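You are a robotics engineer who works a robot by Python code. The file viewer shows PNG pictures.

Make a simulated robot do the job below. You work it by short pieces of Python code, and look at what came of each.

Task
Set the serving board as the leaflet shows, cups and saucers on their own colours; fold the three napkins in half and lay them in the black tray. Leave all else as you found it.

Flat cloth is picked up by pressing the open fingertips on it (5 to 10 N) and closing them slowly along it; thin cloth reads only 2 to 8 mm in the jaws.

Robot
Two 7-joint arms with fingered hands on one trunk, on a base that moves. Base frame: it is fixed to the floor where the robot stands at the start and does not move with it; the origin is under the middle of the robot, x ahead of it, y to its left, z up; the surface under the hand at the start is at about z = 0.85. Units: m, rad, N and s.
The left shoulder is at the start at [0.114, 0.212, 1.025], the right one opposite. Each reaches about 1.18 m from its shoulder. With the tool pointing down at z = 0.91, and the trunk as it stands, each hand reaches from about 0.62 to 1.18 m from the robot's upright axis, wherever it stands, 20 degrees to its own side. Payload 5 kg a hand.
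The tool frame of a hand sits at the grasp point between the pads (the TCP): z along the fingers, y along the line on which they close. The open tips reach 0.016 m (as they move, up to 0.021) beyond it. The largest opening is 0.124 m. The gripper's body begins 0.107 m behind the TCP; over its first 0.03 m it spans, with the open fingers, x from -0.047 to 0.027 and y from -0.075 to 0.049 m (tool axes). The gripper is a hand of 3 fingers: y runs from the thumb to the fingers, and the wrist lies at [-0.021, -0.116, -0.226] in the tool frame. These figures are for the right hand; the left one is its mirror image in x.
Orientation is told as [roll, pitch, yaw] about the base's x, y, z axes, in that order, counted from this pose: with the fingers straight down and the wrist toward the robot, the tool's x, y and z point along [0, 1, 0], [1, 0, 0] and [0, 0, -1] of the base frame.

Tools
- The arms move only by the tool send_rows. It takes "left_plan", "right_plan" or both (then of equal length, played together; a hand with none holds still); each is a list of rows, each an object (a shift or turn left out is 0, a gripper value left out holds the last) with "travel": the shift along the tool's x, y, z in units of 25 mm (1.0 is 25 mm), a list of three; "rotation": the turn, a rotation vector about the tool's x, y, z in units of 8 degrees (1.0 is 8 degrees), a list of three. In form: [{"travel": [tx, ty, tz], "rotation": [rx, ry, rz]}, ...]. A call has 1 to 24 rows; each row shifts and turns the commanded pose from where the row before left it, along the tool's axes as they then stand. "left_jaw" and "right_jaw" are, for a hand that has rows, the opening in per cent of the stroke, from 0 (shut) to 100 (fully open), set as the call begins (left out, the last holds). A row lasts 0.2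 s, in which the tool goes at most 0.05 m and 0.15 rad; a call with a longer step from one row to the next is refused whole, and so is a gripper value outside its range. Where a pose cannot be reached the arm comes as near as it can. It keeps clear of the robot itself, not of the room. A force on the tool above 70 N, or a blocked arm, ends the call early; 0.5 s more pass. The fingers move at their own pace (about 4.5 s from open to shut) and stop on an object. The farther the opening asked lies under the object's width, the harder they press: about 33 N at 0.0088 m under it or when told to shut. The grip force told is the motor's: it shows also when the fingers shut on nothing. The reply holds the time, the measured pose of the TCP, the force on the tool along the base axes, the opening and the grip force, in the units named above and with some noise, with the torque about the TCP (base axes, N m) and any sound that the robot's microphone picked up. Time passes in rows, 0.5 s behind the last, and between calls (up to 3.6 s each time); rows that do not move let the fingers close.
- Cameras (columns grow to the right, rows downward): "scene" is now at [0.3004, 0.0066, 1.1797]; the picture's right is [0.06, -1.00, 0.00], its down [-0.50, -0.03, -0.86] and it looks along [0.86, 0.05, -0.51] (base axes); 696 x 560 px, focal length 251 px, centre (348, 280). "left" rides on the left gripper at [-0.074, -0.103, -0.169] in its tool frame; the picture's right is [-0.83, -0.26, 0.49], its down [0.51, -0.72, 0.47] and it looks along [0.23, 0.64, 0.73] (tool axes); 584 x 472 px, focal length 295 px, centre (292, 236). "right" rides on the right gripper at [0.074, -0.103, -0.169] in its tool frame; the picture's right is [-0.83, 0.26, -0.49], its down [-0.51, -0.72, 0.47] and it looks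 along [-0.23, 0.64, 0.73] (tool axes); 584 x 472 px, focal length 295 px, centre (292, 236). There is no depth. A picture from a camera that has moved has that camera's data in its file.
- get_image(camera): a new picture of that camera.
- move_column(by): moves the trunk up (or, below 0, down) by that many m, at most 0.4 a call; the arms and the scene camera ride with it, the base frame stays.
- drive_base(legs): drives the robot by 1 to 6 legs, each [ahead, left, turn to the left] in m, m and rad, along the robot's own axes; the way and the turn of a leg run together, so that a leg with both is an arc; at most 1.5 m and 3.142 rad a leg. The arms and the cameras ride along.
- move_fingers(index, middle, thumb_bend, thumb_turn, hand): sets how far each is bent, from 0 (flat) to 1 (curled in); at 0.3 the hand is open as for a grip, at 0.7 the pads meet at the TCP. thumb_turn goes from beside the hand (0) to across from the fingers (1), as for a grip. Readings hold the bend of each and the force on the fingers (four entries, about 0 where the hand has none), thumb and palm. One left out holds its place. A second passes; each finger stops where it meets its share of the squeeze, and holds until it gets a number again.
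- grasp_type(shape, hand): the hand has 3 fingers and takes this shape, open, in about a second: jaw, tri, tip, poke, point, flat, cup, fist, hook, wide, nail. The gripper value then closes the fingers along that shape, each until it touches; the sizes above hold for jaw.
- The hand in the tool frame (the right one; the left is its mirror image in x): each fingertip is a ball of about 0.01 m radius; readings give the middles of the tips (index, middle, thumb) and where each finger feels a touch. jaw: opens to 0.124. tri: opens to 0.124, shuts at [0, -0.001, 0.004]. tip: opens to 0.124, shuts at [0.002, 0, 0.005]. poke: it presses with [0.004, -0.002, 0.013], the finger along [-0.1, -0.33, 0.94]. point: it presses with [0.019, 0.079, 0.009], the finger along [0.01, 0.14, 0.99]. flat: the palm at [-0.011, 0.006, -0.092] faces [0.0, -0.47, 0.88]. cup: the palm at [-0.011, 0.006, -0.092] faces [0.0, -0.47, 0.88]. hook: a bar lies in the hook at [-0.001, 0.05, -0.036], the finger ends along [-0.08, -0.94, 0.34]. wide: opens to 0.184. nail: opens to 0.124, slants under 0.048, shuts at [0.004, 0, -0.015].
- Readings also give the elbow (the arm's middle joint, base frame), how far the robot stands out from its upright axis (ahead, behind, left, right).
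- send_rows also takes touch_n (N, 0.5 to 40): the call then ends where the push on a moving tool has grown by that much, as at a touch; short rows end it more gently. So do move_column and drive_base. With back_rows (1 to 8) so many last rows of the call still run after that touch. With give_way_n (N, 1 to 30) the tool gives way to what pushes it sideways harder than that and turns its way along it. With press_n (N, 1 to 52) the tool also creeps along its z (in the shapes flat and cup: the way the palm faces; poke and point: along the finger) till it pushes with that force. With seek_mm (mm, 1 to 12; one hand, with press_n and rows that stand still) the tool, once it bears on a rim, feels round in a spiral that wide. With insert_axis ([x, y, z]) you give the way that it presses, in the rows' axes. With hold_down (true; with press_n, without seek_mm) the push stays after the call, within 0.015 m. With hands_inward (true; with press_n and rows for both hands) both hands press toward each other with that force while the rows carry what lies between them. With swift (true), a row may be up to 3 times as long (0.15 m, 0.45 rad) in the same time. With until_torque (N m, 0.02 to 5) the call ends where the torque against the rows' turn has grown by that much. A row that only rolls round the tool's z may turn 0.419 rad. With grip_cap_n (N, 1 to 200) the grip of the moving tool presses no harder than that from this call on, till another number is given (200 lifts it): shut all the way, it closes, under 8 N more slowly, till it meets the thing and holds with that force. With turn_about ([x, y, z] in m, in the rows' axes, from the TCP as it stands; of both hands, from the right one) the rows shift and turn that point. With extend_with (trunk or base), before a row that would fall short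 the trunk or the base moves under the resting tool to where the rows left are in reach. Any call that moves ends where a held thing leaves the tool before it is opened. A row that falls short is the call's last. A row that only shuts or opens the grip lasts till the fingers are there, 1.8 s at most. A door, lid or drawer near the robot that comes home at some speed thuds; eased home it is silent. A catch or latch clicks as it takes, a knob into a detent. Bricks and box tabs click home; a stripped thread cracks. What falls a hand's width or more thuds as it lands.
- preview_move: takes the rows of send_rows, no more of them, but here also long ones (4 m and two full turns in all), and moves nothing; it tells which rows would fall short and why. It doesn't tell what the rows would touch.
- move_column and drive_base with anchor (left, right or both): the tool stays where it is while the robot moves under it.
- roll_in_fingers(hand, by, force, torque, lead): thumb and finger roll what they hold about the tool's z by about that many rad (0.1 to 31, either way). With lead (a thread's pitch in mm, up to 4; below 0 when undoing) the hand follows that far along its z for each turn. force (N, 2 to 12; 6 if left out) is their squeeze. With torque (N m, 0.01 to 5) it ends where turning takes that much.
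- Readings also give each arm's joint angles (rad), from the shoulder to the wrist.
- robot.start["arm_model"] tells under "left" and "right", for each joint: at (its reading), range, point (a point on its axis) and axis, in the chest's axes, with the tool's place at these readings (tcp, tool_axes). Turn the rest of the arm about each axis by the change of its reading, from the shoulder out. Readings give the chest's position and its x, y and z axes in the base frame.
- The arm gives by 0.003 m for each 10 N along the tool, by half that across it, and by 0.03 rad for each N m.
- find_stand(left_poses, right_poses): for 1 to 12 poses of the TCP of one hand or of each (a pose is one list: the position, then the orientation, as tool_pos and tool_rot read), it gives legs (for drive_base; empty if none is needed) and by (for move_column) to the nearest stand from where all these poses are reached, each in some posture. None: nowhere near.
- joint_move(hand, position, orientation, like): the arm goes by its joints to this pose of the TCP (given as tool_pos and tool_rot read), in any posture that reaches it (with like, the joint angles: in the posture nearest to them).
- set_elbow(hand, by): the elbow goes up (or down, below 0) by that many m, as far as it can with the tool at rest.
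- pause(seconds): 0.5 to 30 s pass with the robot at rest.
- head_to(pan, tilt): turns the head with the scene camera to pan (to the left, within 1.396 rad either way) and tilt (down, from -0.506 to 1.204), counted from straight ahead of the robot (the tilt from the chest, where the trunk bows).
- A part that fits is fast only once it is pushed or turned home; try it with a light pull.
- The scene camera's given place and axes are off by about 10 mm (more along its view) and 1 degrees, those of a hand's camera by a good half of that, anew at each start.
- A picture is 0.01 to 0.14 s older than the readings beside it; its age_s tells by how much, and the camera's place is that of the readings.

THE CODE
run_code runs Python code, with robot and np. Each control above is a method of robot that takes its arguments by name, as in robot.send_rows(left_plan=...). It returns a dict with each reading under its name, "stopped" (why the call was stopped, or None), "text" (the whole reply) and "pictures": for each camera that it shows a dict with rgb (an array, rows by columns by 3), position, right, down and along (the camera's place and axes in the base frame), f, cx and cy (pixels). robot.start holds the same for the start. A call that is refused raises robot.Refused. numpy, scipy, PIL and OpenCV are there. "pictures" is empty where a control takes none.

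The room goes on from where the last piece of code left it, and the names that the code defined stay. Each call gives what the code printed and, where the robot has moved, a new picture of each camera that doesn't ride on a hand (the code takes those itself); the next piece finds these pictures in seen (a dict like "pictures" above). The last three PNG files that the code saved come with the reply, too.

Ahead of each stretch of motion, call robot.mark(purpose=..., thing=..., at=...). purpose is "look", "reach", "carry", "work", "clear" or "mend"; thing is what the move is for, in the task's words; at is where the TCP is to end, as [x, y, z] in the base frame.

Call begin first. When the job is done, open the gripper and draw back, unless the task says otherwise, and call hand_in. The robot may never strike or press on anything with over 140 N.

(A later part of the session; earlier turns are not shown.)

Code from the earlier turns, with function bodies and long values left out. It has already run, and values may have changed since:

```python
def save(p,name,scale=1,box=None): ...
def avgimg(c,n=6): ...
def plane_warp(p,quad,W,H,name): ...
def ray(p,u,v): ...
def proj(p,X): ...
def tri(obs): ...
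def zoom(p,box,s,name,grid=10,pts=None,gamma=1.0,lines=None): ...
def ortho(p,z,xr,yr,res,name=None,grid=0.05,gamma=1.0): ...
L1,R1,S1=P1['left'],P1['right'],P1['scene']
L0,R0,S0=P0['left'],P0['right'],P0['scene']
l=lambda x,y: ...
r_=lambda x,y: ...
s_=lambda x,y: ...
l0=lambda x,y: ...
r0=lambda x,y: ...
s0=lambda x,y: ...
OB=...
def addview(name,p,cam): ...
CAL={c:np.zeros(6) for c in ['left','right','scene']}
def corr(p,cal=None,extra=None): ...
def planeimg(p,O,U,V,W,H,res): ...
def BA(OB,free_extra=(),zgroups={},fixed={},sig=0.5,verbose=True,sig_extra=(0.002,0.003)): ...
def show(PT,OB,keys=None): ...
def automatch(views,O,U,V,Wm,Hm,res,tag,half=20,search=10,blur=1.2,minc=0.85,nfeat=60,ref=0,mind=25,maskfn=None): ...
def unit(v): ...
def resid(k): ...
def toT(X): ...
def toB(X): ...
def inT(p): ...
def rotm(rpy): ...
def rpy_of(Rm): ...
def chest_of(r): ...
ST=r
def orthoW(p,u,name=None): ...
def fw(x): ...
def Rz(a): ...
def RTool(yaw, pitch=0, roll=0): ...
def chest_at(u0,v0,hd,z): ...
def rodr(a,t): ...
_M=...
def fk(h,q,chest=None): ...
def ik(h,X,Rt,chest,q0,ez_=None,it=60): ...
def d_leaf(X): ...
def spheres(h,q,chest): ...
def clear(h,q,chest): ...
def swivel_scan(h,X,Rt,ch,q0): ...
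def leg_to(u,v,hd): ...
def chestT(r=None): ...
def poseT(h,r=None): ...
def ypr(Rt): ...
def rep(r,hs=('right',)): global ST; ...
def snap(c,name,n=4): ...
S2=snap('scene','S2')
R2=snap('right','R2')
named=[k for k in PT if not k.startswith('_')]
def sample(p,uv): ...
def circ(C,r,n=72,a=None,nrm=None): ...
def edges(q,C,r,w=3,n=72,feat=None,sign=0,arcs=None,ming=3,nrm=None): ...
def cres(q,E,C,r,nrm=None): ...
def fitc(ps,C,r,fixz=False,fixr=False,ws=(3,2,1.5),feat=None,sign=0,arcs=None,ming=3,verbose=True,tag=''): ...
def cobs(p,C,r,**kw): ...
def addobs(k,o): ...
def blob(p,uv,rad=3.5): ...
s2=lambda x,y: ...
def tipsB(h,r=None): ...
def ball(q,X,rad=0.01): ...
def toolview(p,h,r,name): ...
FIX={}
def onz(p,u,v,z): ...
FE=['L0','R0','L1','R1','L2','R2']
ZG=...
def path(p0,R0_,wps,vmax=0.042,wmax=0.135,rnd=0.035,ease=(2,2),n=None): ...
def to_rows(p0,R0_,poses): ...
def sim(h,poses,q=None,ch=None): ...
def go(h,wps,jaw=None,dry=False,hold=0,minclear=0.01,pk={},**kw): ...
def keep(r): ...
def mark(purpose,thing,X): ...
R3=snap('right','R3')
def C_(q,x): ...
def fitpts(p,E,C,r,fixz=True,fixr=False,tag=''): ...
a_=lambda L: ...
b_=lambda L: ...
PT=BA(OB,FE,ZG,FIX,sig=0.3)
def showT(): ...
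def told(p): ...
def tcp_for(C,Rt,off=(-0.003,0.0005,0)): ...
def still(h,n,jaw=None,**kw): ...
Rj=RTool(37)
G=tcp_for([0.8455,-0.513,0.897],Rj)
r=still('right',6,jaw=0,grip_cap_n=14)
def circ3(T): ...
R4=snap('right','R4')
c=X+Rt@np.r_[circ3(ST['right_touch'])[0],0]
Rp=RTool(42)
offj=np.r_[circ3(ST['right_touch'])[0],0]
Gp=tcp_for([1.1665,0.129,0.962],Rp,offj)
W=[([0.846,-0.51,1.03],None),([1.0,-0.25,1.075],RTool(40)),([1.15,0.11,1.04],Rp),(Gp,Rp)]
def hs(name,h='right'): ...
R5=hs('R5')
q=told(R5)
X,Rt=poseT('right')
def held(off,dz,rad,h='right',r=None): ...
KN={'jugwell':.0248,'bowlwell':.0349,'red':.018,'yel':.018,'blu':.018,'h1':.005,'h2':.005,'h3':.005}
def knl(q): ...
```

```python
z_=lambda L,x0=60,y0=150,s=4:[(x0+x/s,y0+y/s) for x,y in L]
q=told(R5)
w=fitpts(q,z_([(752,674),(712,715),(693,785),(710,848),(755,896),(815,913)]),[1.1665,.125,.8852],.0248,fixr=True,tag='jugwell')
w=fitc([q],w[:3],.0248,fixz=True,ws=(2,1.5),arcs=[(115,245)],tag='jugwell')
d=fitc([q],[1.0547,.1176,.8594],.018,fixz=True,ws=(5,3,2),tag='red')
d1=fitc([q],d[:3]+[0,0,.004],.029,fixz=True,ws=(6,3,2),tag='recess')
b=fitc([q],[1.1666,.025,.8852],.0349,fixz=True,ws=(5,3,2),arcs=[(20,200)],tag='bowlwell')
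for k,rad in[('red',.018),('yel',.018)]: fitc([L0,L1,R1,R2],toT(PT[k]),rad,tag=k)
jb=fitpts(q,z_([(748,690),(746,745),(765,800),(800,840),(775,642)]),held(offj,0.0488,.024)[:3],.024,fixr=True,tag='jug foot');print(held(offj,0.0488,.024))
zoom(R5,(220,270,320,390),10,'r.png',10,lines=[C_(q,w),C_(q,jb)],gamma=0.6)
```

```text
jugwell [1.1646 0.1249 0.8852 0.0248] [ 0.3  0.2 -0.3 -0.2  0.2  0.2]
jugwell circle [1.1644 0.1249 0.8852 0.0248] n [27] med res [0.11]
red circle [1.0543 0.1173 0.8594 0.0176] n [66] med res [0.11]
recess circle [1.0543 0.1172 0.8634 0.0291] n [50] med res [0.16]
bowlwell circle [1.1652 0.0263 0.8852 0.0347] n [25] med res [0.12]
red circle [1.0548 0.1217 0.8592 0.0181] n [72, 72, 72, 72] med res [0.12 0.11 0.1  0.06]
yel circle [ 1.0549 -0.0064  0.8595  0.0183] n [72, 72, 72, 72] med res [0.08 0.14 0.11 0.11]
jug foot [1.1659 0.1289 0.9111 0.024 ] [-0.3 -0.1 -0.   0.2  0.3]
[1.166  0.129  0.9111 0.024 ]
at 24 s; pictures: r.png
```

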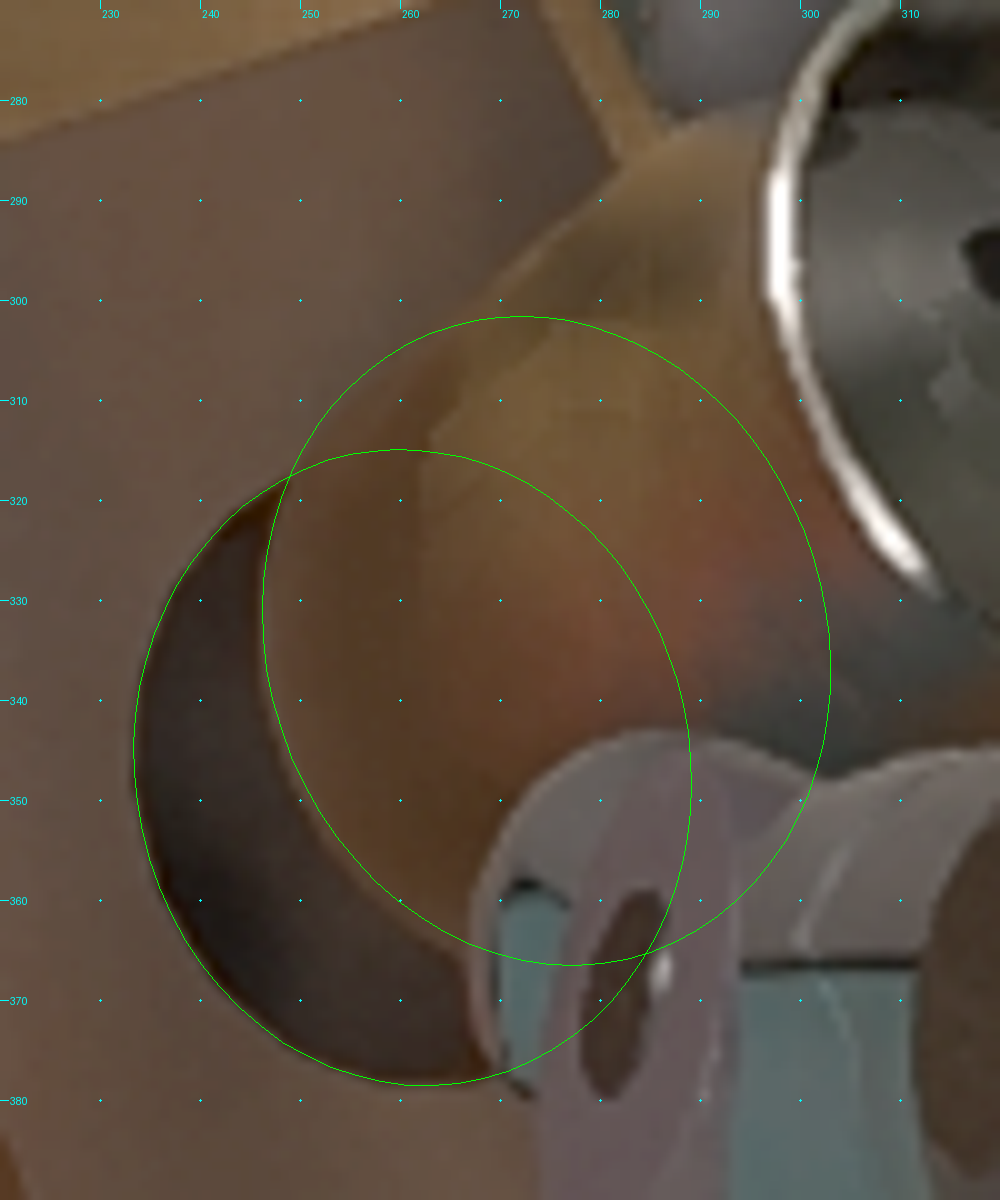

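```python
addobs('jugwell',(R5,*proj(q,w[:3])));addobs('red',(R5,*proj(q,d[:3])));addobs('bowlwell',(R5,*proj(q,b[:3])))
FE.append('R5');PT=BA(OB,FE,ZG,FIX,sig=0.3,verbose=False);print(CAL['right'],R5['extra'],R3['extra'])
def t2told(p,X):
    a=inT(p);b=told(p);Ra=np.stack([a['right'],a['down'],a['along']],1);Rb=np.stack([b['right'],b['down'],b['along']],1)
    return b['position']+Rb@Ra.T@(np.asarray(X)-a['position'])
for k in ['jugwell','red','bowlwell']: print(k,toT(PT[k]),t2told(R5,toT(PT[k])),resid(k))
```

```text
[-0.0002 -0.0035  0.0169  0.0107 -0.0117  0.0025] [-0.0004  0.0032  0.0026  0.0022 -0.0005 -0.0018] [ 0.0008  0.0016 -0.0011  0.0066  0.0008 -0.0053]
jugwell [1.1664 0.1285 0.8848] [1.166  0.125  0.8821] 0.1543079604780921
red [1.0548 0.1211 0.8589] [1.0544 0.1174 0.8563] 0.10112331448708976
bowlwell [1.1669 0.0285 0.8846] [1.1667 0.0251 0.8821] 0.15447293568309142
at 24 s; pictures: none, as the robot has not moved
```

```python
X,Rt=poseT('right');f=held(offj,0.0488,.024)[:3]
dxy=np.r_[1.166-f[0],0.125-f[1],0]
mark('carry','milk jug',X+dxy+[0,0,-0.052])
r=go('right',[(X+dxy+[0,0,-0.016],Rt),(X+dxy+[0,0,-0.06],Rt)],pk=dict(vmax=0.005,rnd=0.004,ease=(0,0)),touch_n=4)
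print(held(offj,0.0488,.024))
```

```text
sim rows 13 min clear leaflet/wall/table [0.046 0.017 0.096] at [12  0 12] err 0.0000 q [ 1.51  0.35 -1.48  0.81  1.12 -0.77  0.43] elbow [ 0.84 -0.32  1.22]
t 26.8 stopped stopped in row 13 (right hand): the force on the tool changed by as much as was asked; the commanded pose now lies on the row's line, as far along as the tool got
   ["right joints allow a turn about the tool's z of: [1.222, -0.524]", "stopped in row 13 (right hand): the force on the tool changed by as much as was asked; the commanded pose now lies on the row's line, as far along as the tool got"]
  right [1.1652 0.1285 0.904 ] ypr [42.2  0.2 -0.1] F [ 2.4 -0.7  0.8] gap 0.0386 gf 13.8 [9.8, 6.9, 0.1, 0.0, 13.3, 0.0] elbow [ 0.84 -0.32  1.22] clear [0.049 0.016 0.1  ] q [ 1.52  0.35 -1.49  0.82  1.13 -0.77  0.43]
[1.1667 0.1245 0.8552 0.024 ]
at 27 s; pictures: scene
```

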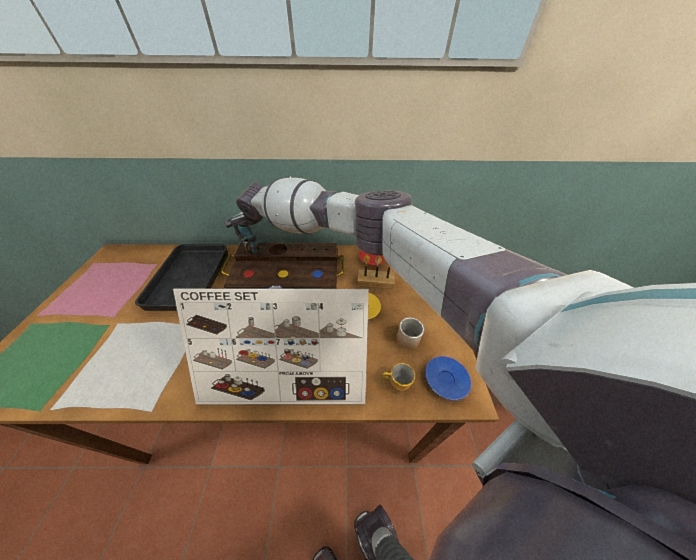

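```python
def release(h,thing,jaw,up,then=None,**kw):
    X,Rt=poseT(h);mark('clear',thing,X+[0,0,up])
    poses=[(X,Rt)]+path(X,Rt,[(X+[0,0,up],Rt)],vmax=0.025,ease=(2,0))
    r=robot.send_rows(**{h+'_plan':to_rows(X,Rt,poses),h+'_jaw':float(jaw)},**kw);rep(r,(h,));return r
release('right','milk jug',54,0.06)
R6=hs('R6');q=told(R6)
zoom(R6,(60,150,400,472),3,'a.png',20,lines=[C_(q,np.r_[1.166,.125,.9312,.023])],gamma=0.6)
Rb=RTool(42);Gb=tcp_for([0.7835,-0.4315,0.975],Rb)
mark('reach','sugar bowl',Gb)
X,Rt=poseT('right')
go('right',[([1.14,0.10,1.03],Rt),([0.98,-0.27,1.07],Rb),([0.80,-0.43,1.04],Rb),(Gb,Rb)],jaw=76)
R7=hs('R7');q=told(R7)
zoom(R7,(0,0,584,472),2,'r.png',50,lines=[C_(q,np.r_[0.7835,-0.4315,.913,.0335])],gamma=0.8)
```

```text
t 29.5 stopped None
   ["right joints allow a turn about the tool's z of: [1.222, -0.698]"]
  right [1.1641 0.1295 0.9632] ypr [42.1  0.2 -0.1] F [-0.1 -0.5 -0.3] gap 0.0644 gf 0.0 [0.0, 0.0, 0.0, 0.0, 0.0, 0.0] elbow [ 0.85 -0.33  1.25] clear [0.073 0.017 0.159] q [ 1.57  0.39 -1.46  0.9   1.12 -0.86  0.45]
  sim rows 21 min clear leaflet/wall/table [0.081 0.021 0.171] at [ 0  0 20] err 0.0067 q [ 1.45  1.88 -1.77  2.51  0.66 -0.66  0.86] elbow [ 0.56 -0.9   1.38]
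t 33.7 stopped None
   ['right hand out of reach, approached as far as the arm can: row 19 (row 19: joint 4 at its end (1 is at the shoulder); short by 0.011 m and 0.0 rad)', "right joints allow a turn about the tool's z of: [0.0, -3.84]"]
  right [ 0.8017 -0.4254  1.0206] ypr [42.1  0.   0.2] F [ 0.  -0.4  0.2] gap 0.0944 gf 0.0 [0.0, 0.1, 0.0, 0.0, 0.0, 0.0] elbow [ 0.55 -0.9   1.39] clear [0.106 0.38  0.217] q [ 1.47  1.9  -1.64  2.51  0.89 -0.72  0.72]
at 34 s; pictures: scene, a.png, r.png
```

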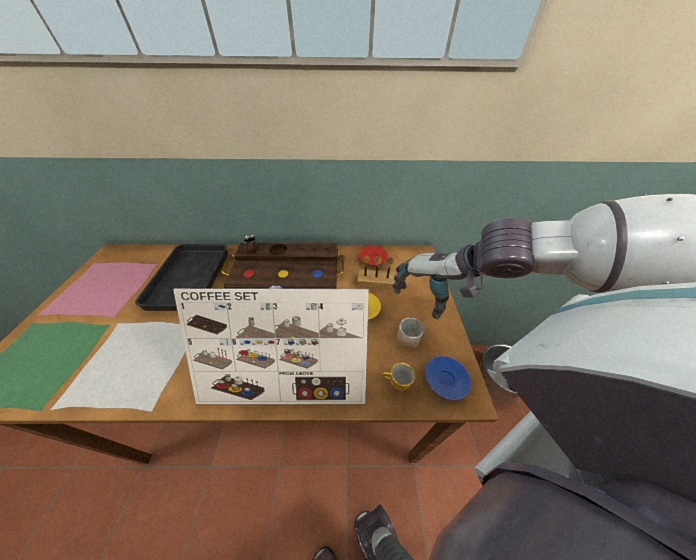

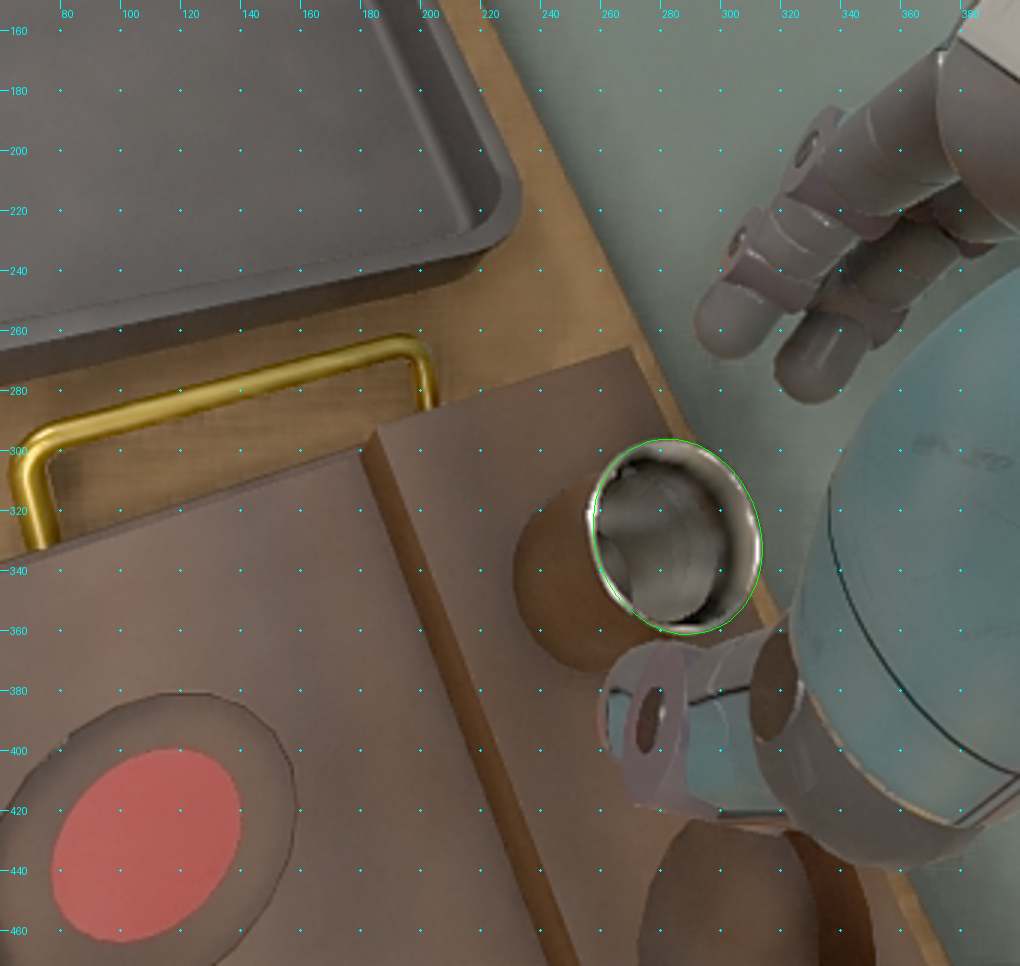

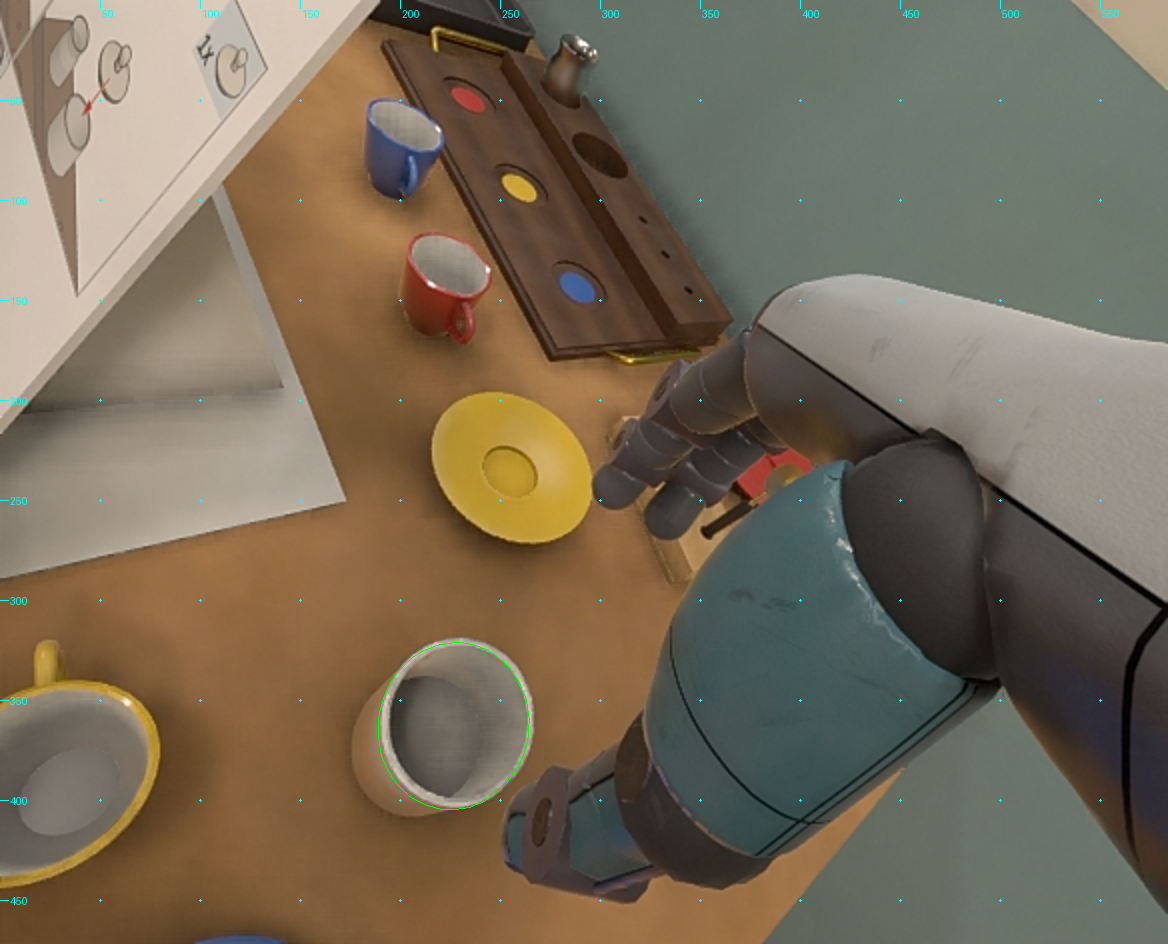

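```python
print(robot.preview_move(right_plan=[{}])['text']);print(tipsB('right'))
br=lambda V:V[...,2]
bt=fitc([q],[0.7835,-0.4315,.913],.034,fixz=True,feat=br,sign=-1,ws=(3,2),arcs=[(-120,100)],tag='bowl rim')
bt2=fitc([q],[0.7835,-0.4315,.913],.031,fixz=True,feat=br,sign=1,ws=(2,1.5),tag='bowl inner rim')
bb=fitc([q],[0.7835,-0.4315,.848],.0335,fixz=True,ws=(3,2),arcs=[(130,270)],tag='bowl base')
for yw in (42,50,55):
    Rb=RTool(yw);G=tcp_for([bt[0],bt[1],0.897],Rb);X,Rt=poseT('right')
    sim('right',path(X,Rt,[(G+[0,0,0.06],Rb),(G,Rb)],vmax=0.025,rnd=0.02))
```

```text
every row is in reach
right fingertips at the last pose, as now bent (base frame): [[0.894, -0.217, 1.016], [0.914, -0.232, 1.016], [0.832, -0.314, 1.017]]
[[ 0.8944 -0.2167  1.0155]
 [ 0.9145 -0.2327  1.0157]
 [ 0.8322 -0.3136  1.017 ]]
bowl rim circle [ 0.7856 -0.4309  0.913   0.0342] n [45] med res [0.15]
bowl inner rim circle [ 0.7857 -0.431   0.913   0.0312] n [57] med res [0.13]
bowl base circle [ 0.786  -0.4313  0.848   0.0343] n [28] med res [0.11]
  sim rows 8 min clear leaflet/wall/table [0.106 0.381 0.093] at [0 0 7] err 0.0000 q [ 1.48  1.77 -2.    2.41  0.35 -0.6   1.08] elbow [ 0.6  -0.88  1.36]
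  sim rows 8 min clear leaflet/wall/table [0.106 0.382 0.093] at [0 0 7] err 0.0000 q [ 1.44  1.78 -1.95  2.38  0.49 -0.5   0.85] elbow [ 0.6  -0.88  1.36]
  sim rows 8 min clear leaflet/wall/table [0.105 0.382 0.093] at [1 0 7] err 0.0000 q [ 1.4   1.78 -1.9   2.36  0.61 -0.44  0.68] elbow [ 0.6  -0.88  1.37]
at 34 s; pictures: scene
```

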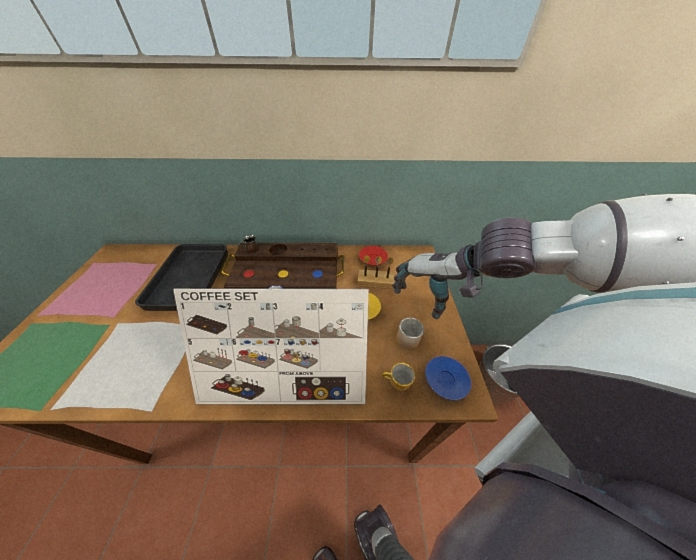

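```python
def go(h,wps,jaw=None,dry=False,hold=0,minclear=0.01,maxerr=0.0005,pk={},**kw):
    p0,R0_=poseT(h);poses=path(p0,R0_,wps,**pk);poses+=[poses[-1]]*hold
    rows=to_rows(p0,R0_,poses);q,cl,er=sim(h,poses)
    if dry: return poses
    assert cl[0]>minclear,'too close to the leaflet'
    assert er<maxerr,'out of reach'
    nch=int(np.ceil(len(rows)/24));sz=int(np.ceil(len(rows)/nch))
    for i in range(0,len(rows),sz):
        a={h+'_plan':rows[i:i+sz]}
        if jaw is not None and i==0:a[h+'_jaw']=float(jaw)
        r=robot.send_rows(**a,**kw)
        if r['stopped'] or 'out of reach' in r['text']:break
    rep(r,(h,));return r
def sim(h,poses,q=None,ch=None,quiet=False):
    q=np.array(ST[h+'_joint angles']) if q is None else q;ch=ch or chestT();cl=[];er=0;rg=_M[h][5];mg=9
    for X,Rt in poses:
        q,e=ik(h,X,Rt,ch,q,None,20);cl.append(clear(h,q,ch));er=max(er,e);mg=min(mg,np.min(np.minimum(q-rg[:,0],rg[:,1]-q)))
    cl=np.array(cl)
    if not quiet: print('  sim rows',len(poses),'clear leaflet/wall/table',cl.min(0).round(3),'at',cl.argmin(0),'err %.4f margin %.2f'%(er,mg),'q',q.round(2),'elbow',fk(h,q,ch)[0][3].round(2))
    return q,cl.min(0),er
Rb=RTool(50);G=tcp_for([0.7857,-0.431,0.9],Rb,(-0.0035,-0.001,0))
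mark('reach','sugar bowl',G)
go('right',[(G+[0,0,0.06],Rb),(G,Rb)],jaw=70,pk=dict(vmax=0.025,rnd=0.02))
r=still('right',3,jaw=0,grip_cap_n=14)
print(ST.get('right_touch'))
```

```text
sim rows 7 clear leaflet/wall/table [0.106 0.382 0.096] at [0 0 6] err 0.0000 margin 0.01 q [ 1.44  1.78 -1.94  2.39  0.5  -0.5   0.84] elbow [ 0.6  -0.88  1.36]
t 35.4 stopped None
   ["right joints allow a turn about the tool's z of: [0.698, -0.175]"]
  right [ 0.7835 -0.429   0.9002] ypr [49.8  0.1  0.1] F [ 0.3 -0.8  0. ] gap 0.0869 gf 0.0 [0.0, 0.0, 0.0, 0.1, 0.0, 0.0] elbow [ 0.6  -0.88  1.37] clear [0.129 0.401 0.096] q [ 1.42  1.78 -1.92  2.39  0.5  -0.5   0.85]
t 37.4 stopped None
   ["right joints allow a turn about the tool's z of: [0.698, -0.175]"]
  right [ 0.7833 -0.429   0.9004] ypr [49.8  0.1  0.1] F [ 0.2 -0.5  0. ] gap 0.0588 gf 13.9 [7.8, 4.7, 0.0, 0.0, 13.4, 0.1] elbow [ 0.6  -0.88  1.37] clear [0.128 0.402 0.097] q [ 1.42  1.78 -1.92  2.39  0.5  -0.5   0.85]
  tips [[0.0089, 0.0394, 0.0046], [-0.0161, 0.0388, 0.0049], [0.0, -0.0418, 0.0043]]
[[0.0057, 0.033, 0.0048], [-0.0143, 0.0319, 0.0054], [0.0002, -0.0342, 0.0037]]
at 37 s; pictures: scene
```

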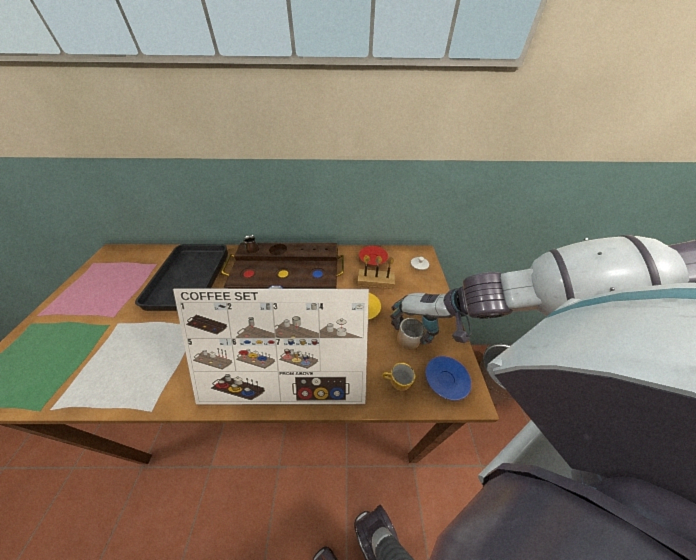

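```python
print(circ3(ST['right_touch']),circ3(ST['right_fingertips']))
R8=hs('R8');q=told(R8);X,Rt=poseT('right')
bt=fitc([q],[0.7857,-0.431,.913],.0312,fixz=True,feat=br,sign=1,ws=(3,2,1.5),arcs=[(30,270)],tag='bowl inner rim')
bb=fitc([q],[0.7857,-0.431,.848],.0342,fixz=True,fixr=True,ws=(3,2),arcs=[(130,220)],tag='bowl base')
print((bt[:3]-X)@Rt,(bb[:3]-X)@Rt)
offb=np.r_[circ3(ST['right_touch'])[0],0];hb=X[2]-0.848
Gp=tcp_for([1.1667,0.0251,0.882+0.022+hb],Rb,offb)
W=[([0.80,-0.435,1.0],None),([0.93,-0.29,1.06],Rb),([1.14,0.0,1.04],Rb),(Gp,Rb)]
mark('carry','sugar bowl',Gp)
go('right',W)
R9=hs('R9');q=told(R9)
zoom(R9,(60,150,400,472),4,'r.png',20,lines=[C_(q,[1.1667,.0251,.882,.0349]),C_(q,held(offb,hb-.065,.0342)),C_(q,held(offb,hb,.0342)),C_(q,[1.0544,.1174,.8563,.018]),C_(q,[1.0544,-.0106,.8563,.018])],gamma=0.6)
```

```text
(array([-0.0025, -0.0002]), np.float64(0.03415404486907633)) (array([-0.0027, -0.0004]), np.float64(0.04146322924797236))
bowl inner rim circle [ 0.7847 -0.4316  0.913   0.0312] n [40] med res [0.13]
bowl base circle [ 0.7846 -0.4319  0.848   0.0342] n [16] med res [0.12]
[-0.0027 -0.0011 -0.0126] [-0.003  -0.0013  0.0524]
  sim rows 20 clear leaflet/wall/table [0.101 0.02  0.11 ] at [ 4 19  0] err 0.0000 margin 0.06 q [ 1.51  0.62 -1.41  1.13  1.2  -0.83  0.27] elbow [ 0.87 -0.44  1.24]
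t 42.0 stopped None
   ["right joints allow a turn about the tool's z of: [1.92, -1.047]"]
  right [1.163  0.0283 0.9575] ypr [50.2 -0.1 -0.2] F [ 0.3 -0.7 -1. ] gap 0.0589 gf 13.9 [8.8, 6.2, 0.1, 0.0, 14.5, 0.0] elbow [ 0.87 -0.44  1.25] clear [0.124 0.022 0.153] q [ 1.53  0.62 -1.45  1.13  1.22 -0.81  0.28]
at 42 s; pictures: scene, r.png
```

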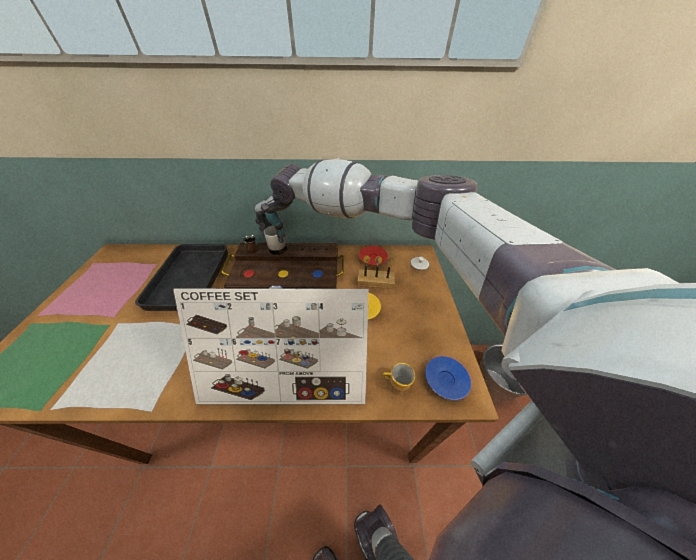

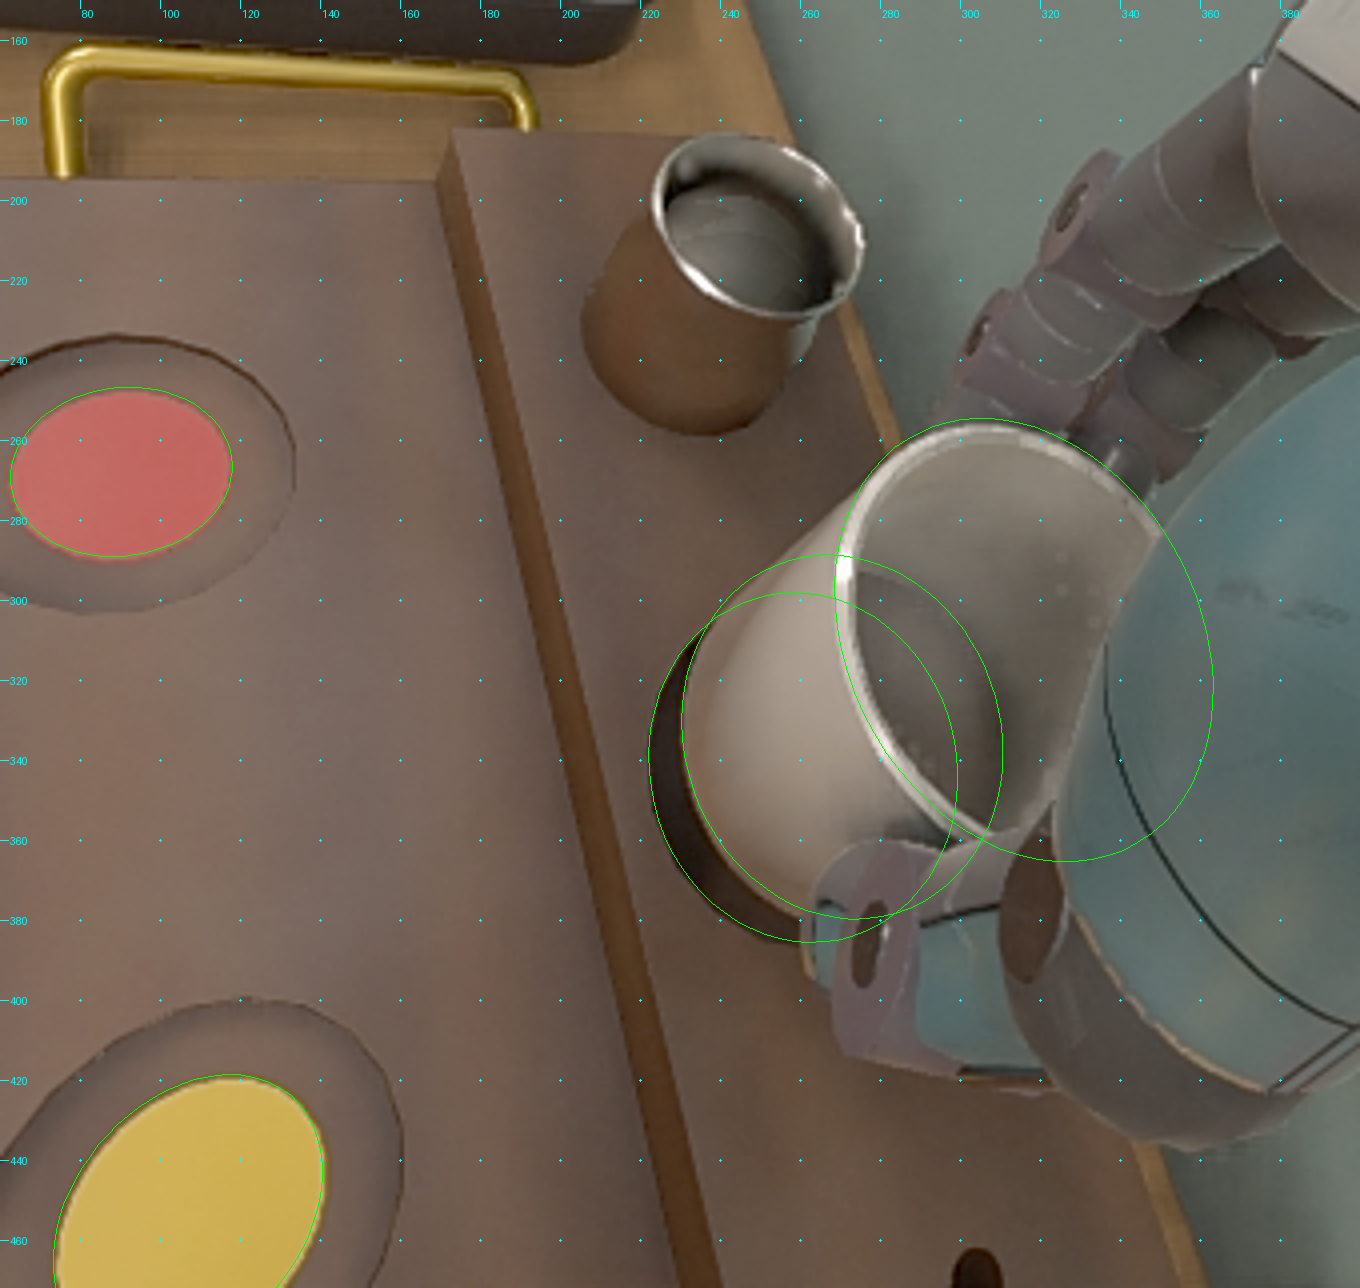

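```python
w=fitc([q],[1.1667,.0251,.882],.0349,fixz=True,fixr=True,feat=br,sign=1,ws=(2,1.5),arcs=[(135,240)],tag='well')
f0=held(offb,hb,.0342);f=fitc([q],f0[:3],.0342,fixz=True,fixr=True,feat=br,sign=-1,ws=(2,1.5),arcs=[(135,240)],tag='foot');print(f0)
d=fitc([q],[1.0544,.1174,.8563],.018,fixz=True,tag='red');d2=fitc([q],[1.0544,-.0106,.8563],.018,fixz=True,tag='yel')
X,Rt=poseT('right');dxy=np.r_[w[:2]-f[:2],0];print(dxy)
assert np.linalg.norm(dxy)<0.004
mark('carry','sugar bowl',X+dxy+[0,0,-0.049])
r=go('right',[(X+dxy+[0,0,-0.012],Rt),(X+dxy+[0,0,-0.056],Rt)],pk=dict(vmax=0.005,rnd=0.004,ease=(0,0)),touch_n=4)
print(held(offb,hb,.0342))
```

```text
well circle [1.1664 0.0244 0.882  0.0349] n [22] med res [0.15]
foot circle [1.1646 0.0249 0.9051 0.0342] n [20] med res [0.12]
[1.1651 0.0265 0.9051 0.0342]
red circle [1.0542 0.1165 0.8563 0.0178] n [72] med res [0.11]
yel circle [ 1.0548 -0.0114  0.8563  0.018 ] n [47] med res [0.1]
[ 0.0018 -0.0005  0.    ]
  sim rows 12 clear leaflet/wall/table [0.103 0.021 0.097] at [11  4 11] err 0.0000 margin 0.99 q [ 1.48  0.59 -1.46  1.07  1.21 -0.74  0.25] elbow [ 0.86 -0.43  1.22]
t 45.1 stopped stopped in row 12 (right hand): the force on the tool changed by as much as was asked; the commanded pose now lies on the row's line, as far along as the tool got
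   ["right joints allow a turn about the tool's z of: [1.92, -0.873]", "stopped in row 12 (right hand): the force on the tool changed by as much as was asked; the commanded pose now lies on the row's line, as far along as the tool got"]
  right [1.1648 0.0281 0.9069] ypr [50.3  0.1 -0.1] F [ 0.4 -0.2  1.2] gap 0.0592 gf 13.8 [8.6, 6.0, 0.0, 0.1, 14.2, 0.1] elbow [ 0.86 -0.43  1.22] clear [0.104 0.02  0.103] q [ 1.49  0.59 -1.47  1.07  1.22 -0.75  0.25]
[1.1666 0.0263 0.8545 0.0342]
at 45 s; pictures: scene
```

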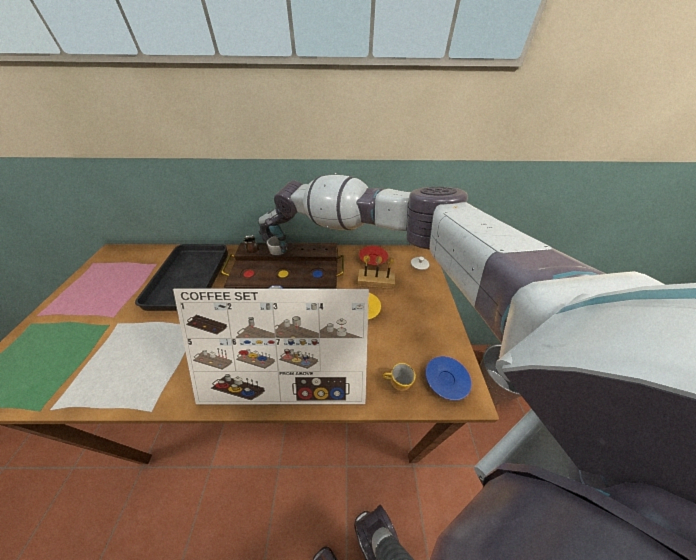

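```python
release('right','sugar bowl',65,0.055)
R10=hs('R10');q=told(R10)
bt=fitc([q],[1.1664,.0244,.9205],.0312,fixz=True,feat=br,sign=1,ws=(3,2,1.5),tag='bowl inner rim')
zoom(R10,(60,150,400,472),3,'a.png',20,lines=[C_(q,bt)],gamma=0.6)
Rl=RTool(45);Gl=tcp_for([1.117,-0.532,0.935],Rl)
mark('reach','lid of the sugar bowl',Gl)
go('right',[([1.15,-0.02,1.02],Rl),([1.12,-0.47,1.04],Rl),(Gl+[0,0,0.04],Rl),(Gl,Rl)],jaw=40)
R11=hs('R11');q=told(R11)
zoom(R11,(160,220,360,420),6,'r.png',10,lines=[C_(q,[1.117,-0.532,.8846,.009]),C_(q,[1.117,-0.532,.86,.034])],gamma=1.2)
```

```text
t 47.6 stopped None
   ["right joints allow a turn about the tool's z of: [1.92, -1.047]"]
  right [1.1644 0.027  0.961 ] ypr [50.2 -0.1 -0.2] F [-0.4 -0.2 -0.4] gap 0.0791 gf 0.1 [0.1, 0.1, 0.0, 0.0, 0.0, 0.0] elbow [ 0.87 -0.44  1.25] clear [0.124 0.021 0.156] q [ 1.53  0.62 -1.44  1.14  1.22 -0.82  0.27]
bowl inner rim circle [1.166  0.0246 0.9205 0.031 ] n [69] med res [0.1]
  sim rows 18 clear leaflet/wall/table [0.134 0.023 0.131] at [ 0  0 17] err 0.0000 margin 0.83 q [ 1.36  1.55 -1.52  1.57  1.78 -0.54 -0.35] elbow [ 0.69 -0.82  1.33]
t 51.5 stopped None
   ["right joints allow a turn about the tool's z of: [0.0, -2.618]"]
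  right [ 1.1147 -0.5298  0.9358] ypr [45.   0.1  0. ] F [ 0.3 -0.3 -0.1] gap 0.0489 gf 0.1 [0.1, 0.0, 0.0, 0.1, 0.0, 0.0] elbow [ 0.69 -0.82  1.33] clear [0.323 0.068 0.132] q [ 1.28  1.55 -1.44  1.57  1.78 -0.55 -0.34]
at 51 s; pictures: scene, a.png, r.png
```

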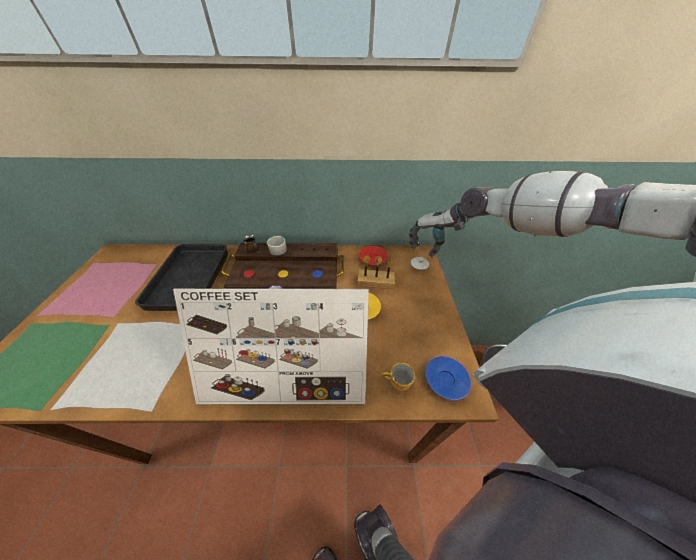

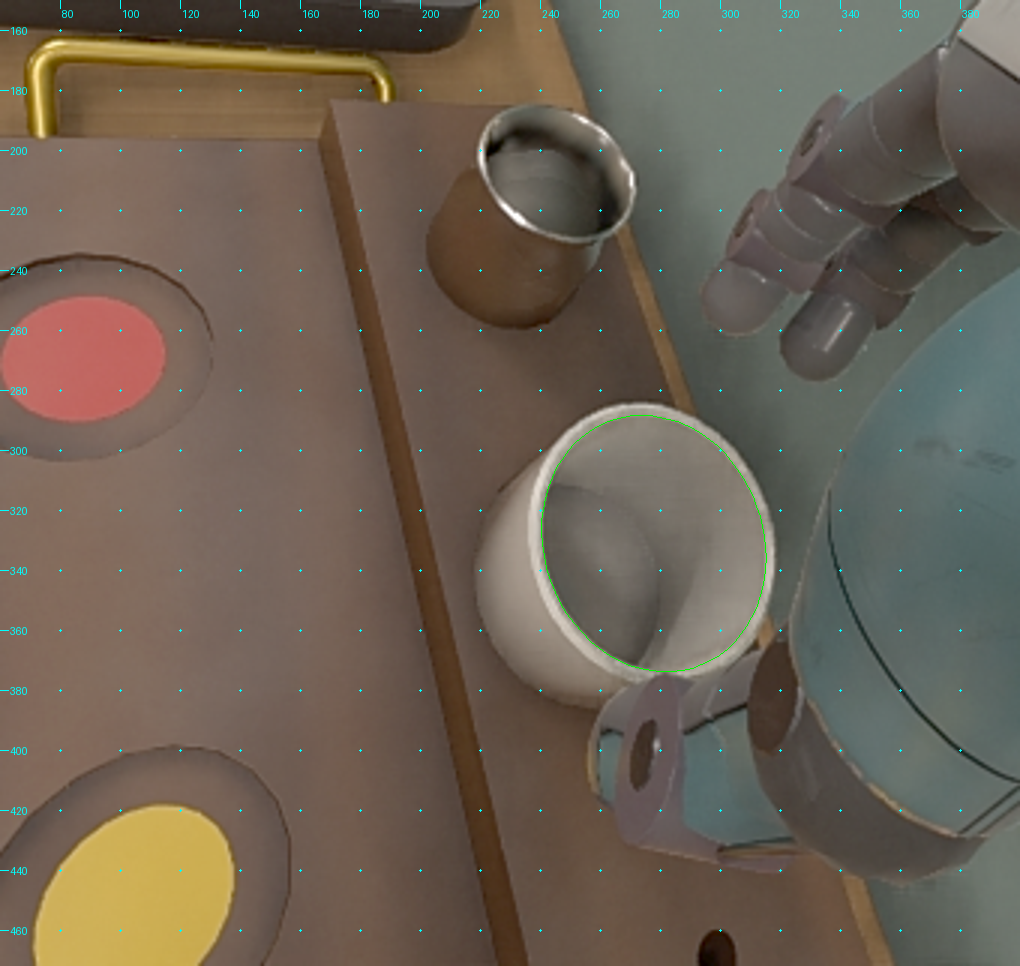

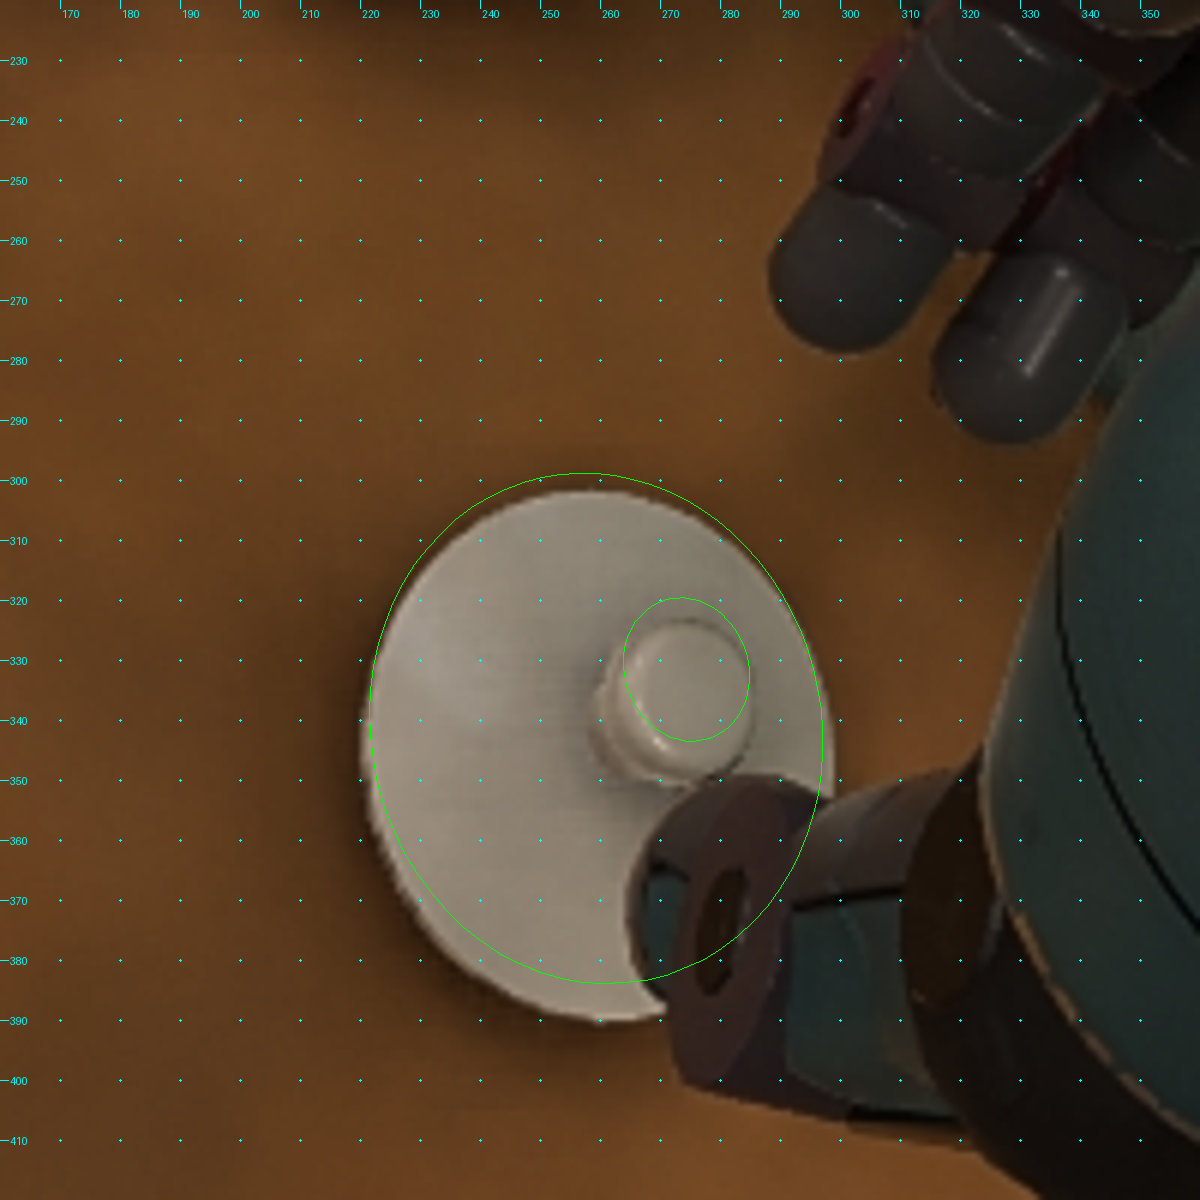

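```python
lid=fitc([L1,S1,S2],[1.118,-0.53,.859],.035,feat=br,sign=-1,ws=(3,2,1.5),tag='lid far')
ld=fitc([q],[1.116,-0.535,lid[2]],.035,fixz=True,feat=br,sign=-1,ws=(4,2,1.5),arcs=[(-40,240)],tag='lid')
for z in (0.880,0.882,0.884,0.886):
    fitpts(q,[(160+x/6,220+y/6) for x,y in [(690,618),(755,700),(740,650),(635,645),(700,772),(645,745)]],[1.116,-.535,z],.01,tag='knob')
zoom(R11,(0,0,584,472),2,'r.png',50,lines=[C_(q,ld),C_(q,np.r_[toT(PT['redsauc']),.058])],pts=proj(q,[toT(PT[k]) for k in named]),gamma=0.8)
zoom(R0,(300,130,400,210),12,'a.png',0)
```

```text
lid far circle [ 1.1185 -0.5306  0.8593  0.0354] n [66, 68, 72] med res [0.15 0.11 0.13]
lid circle [ 1.1166 -0.5354  0.8593  0.035 ] n [57] med res [0.14]
knob [ 1.1186 -0.5348  0.88    0.0097] [-0.1  0.2 -0.  -0.  -0.2  0.2]
knob [ 1.1175 -0.5349  0.882   0.0096] [-0.1  0.2 -0.  -0.  -0.2  0.2]
knob [ 1.1164 -0.5349  0.884   0.0095] [-0.1  0.2 -0.  -0.  -0.2  0.2]
knob [ 1.1153 -0.535   0.886   0.0094] [-0.1  0.2 -0.  -0.  -0.2  0.2]
at 51 s; pictures: r.png, a.png
```

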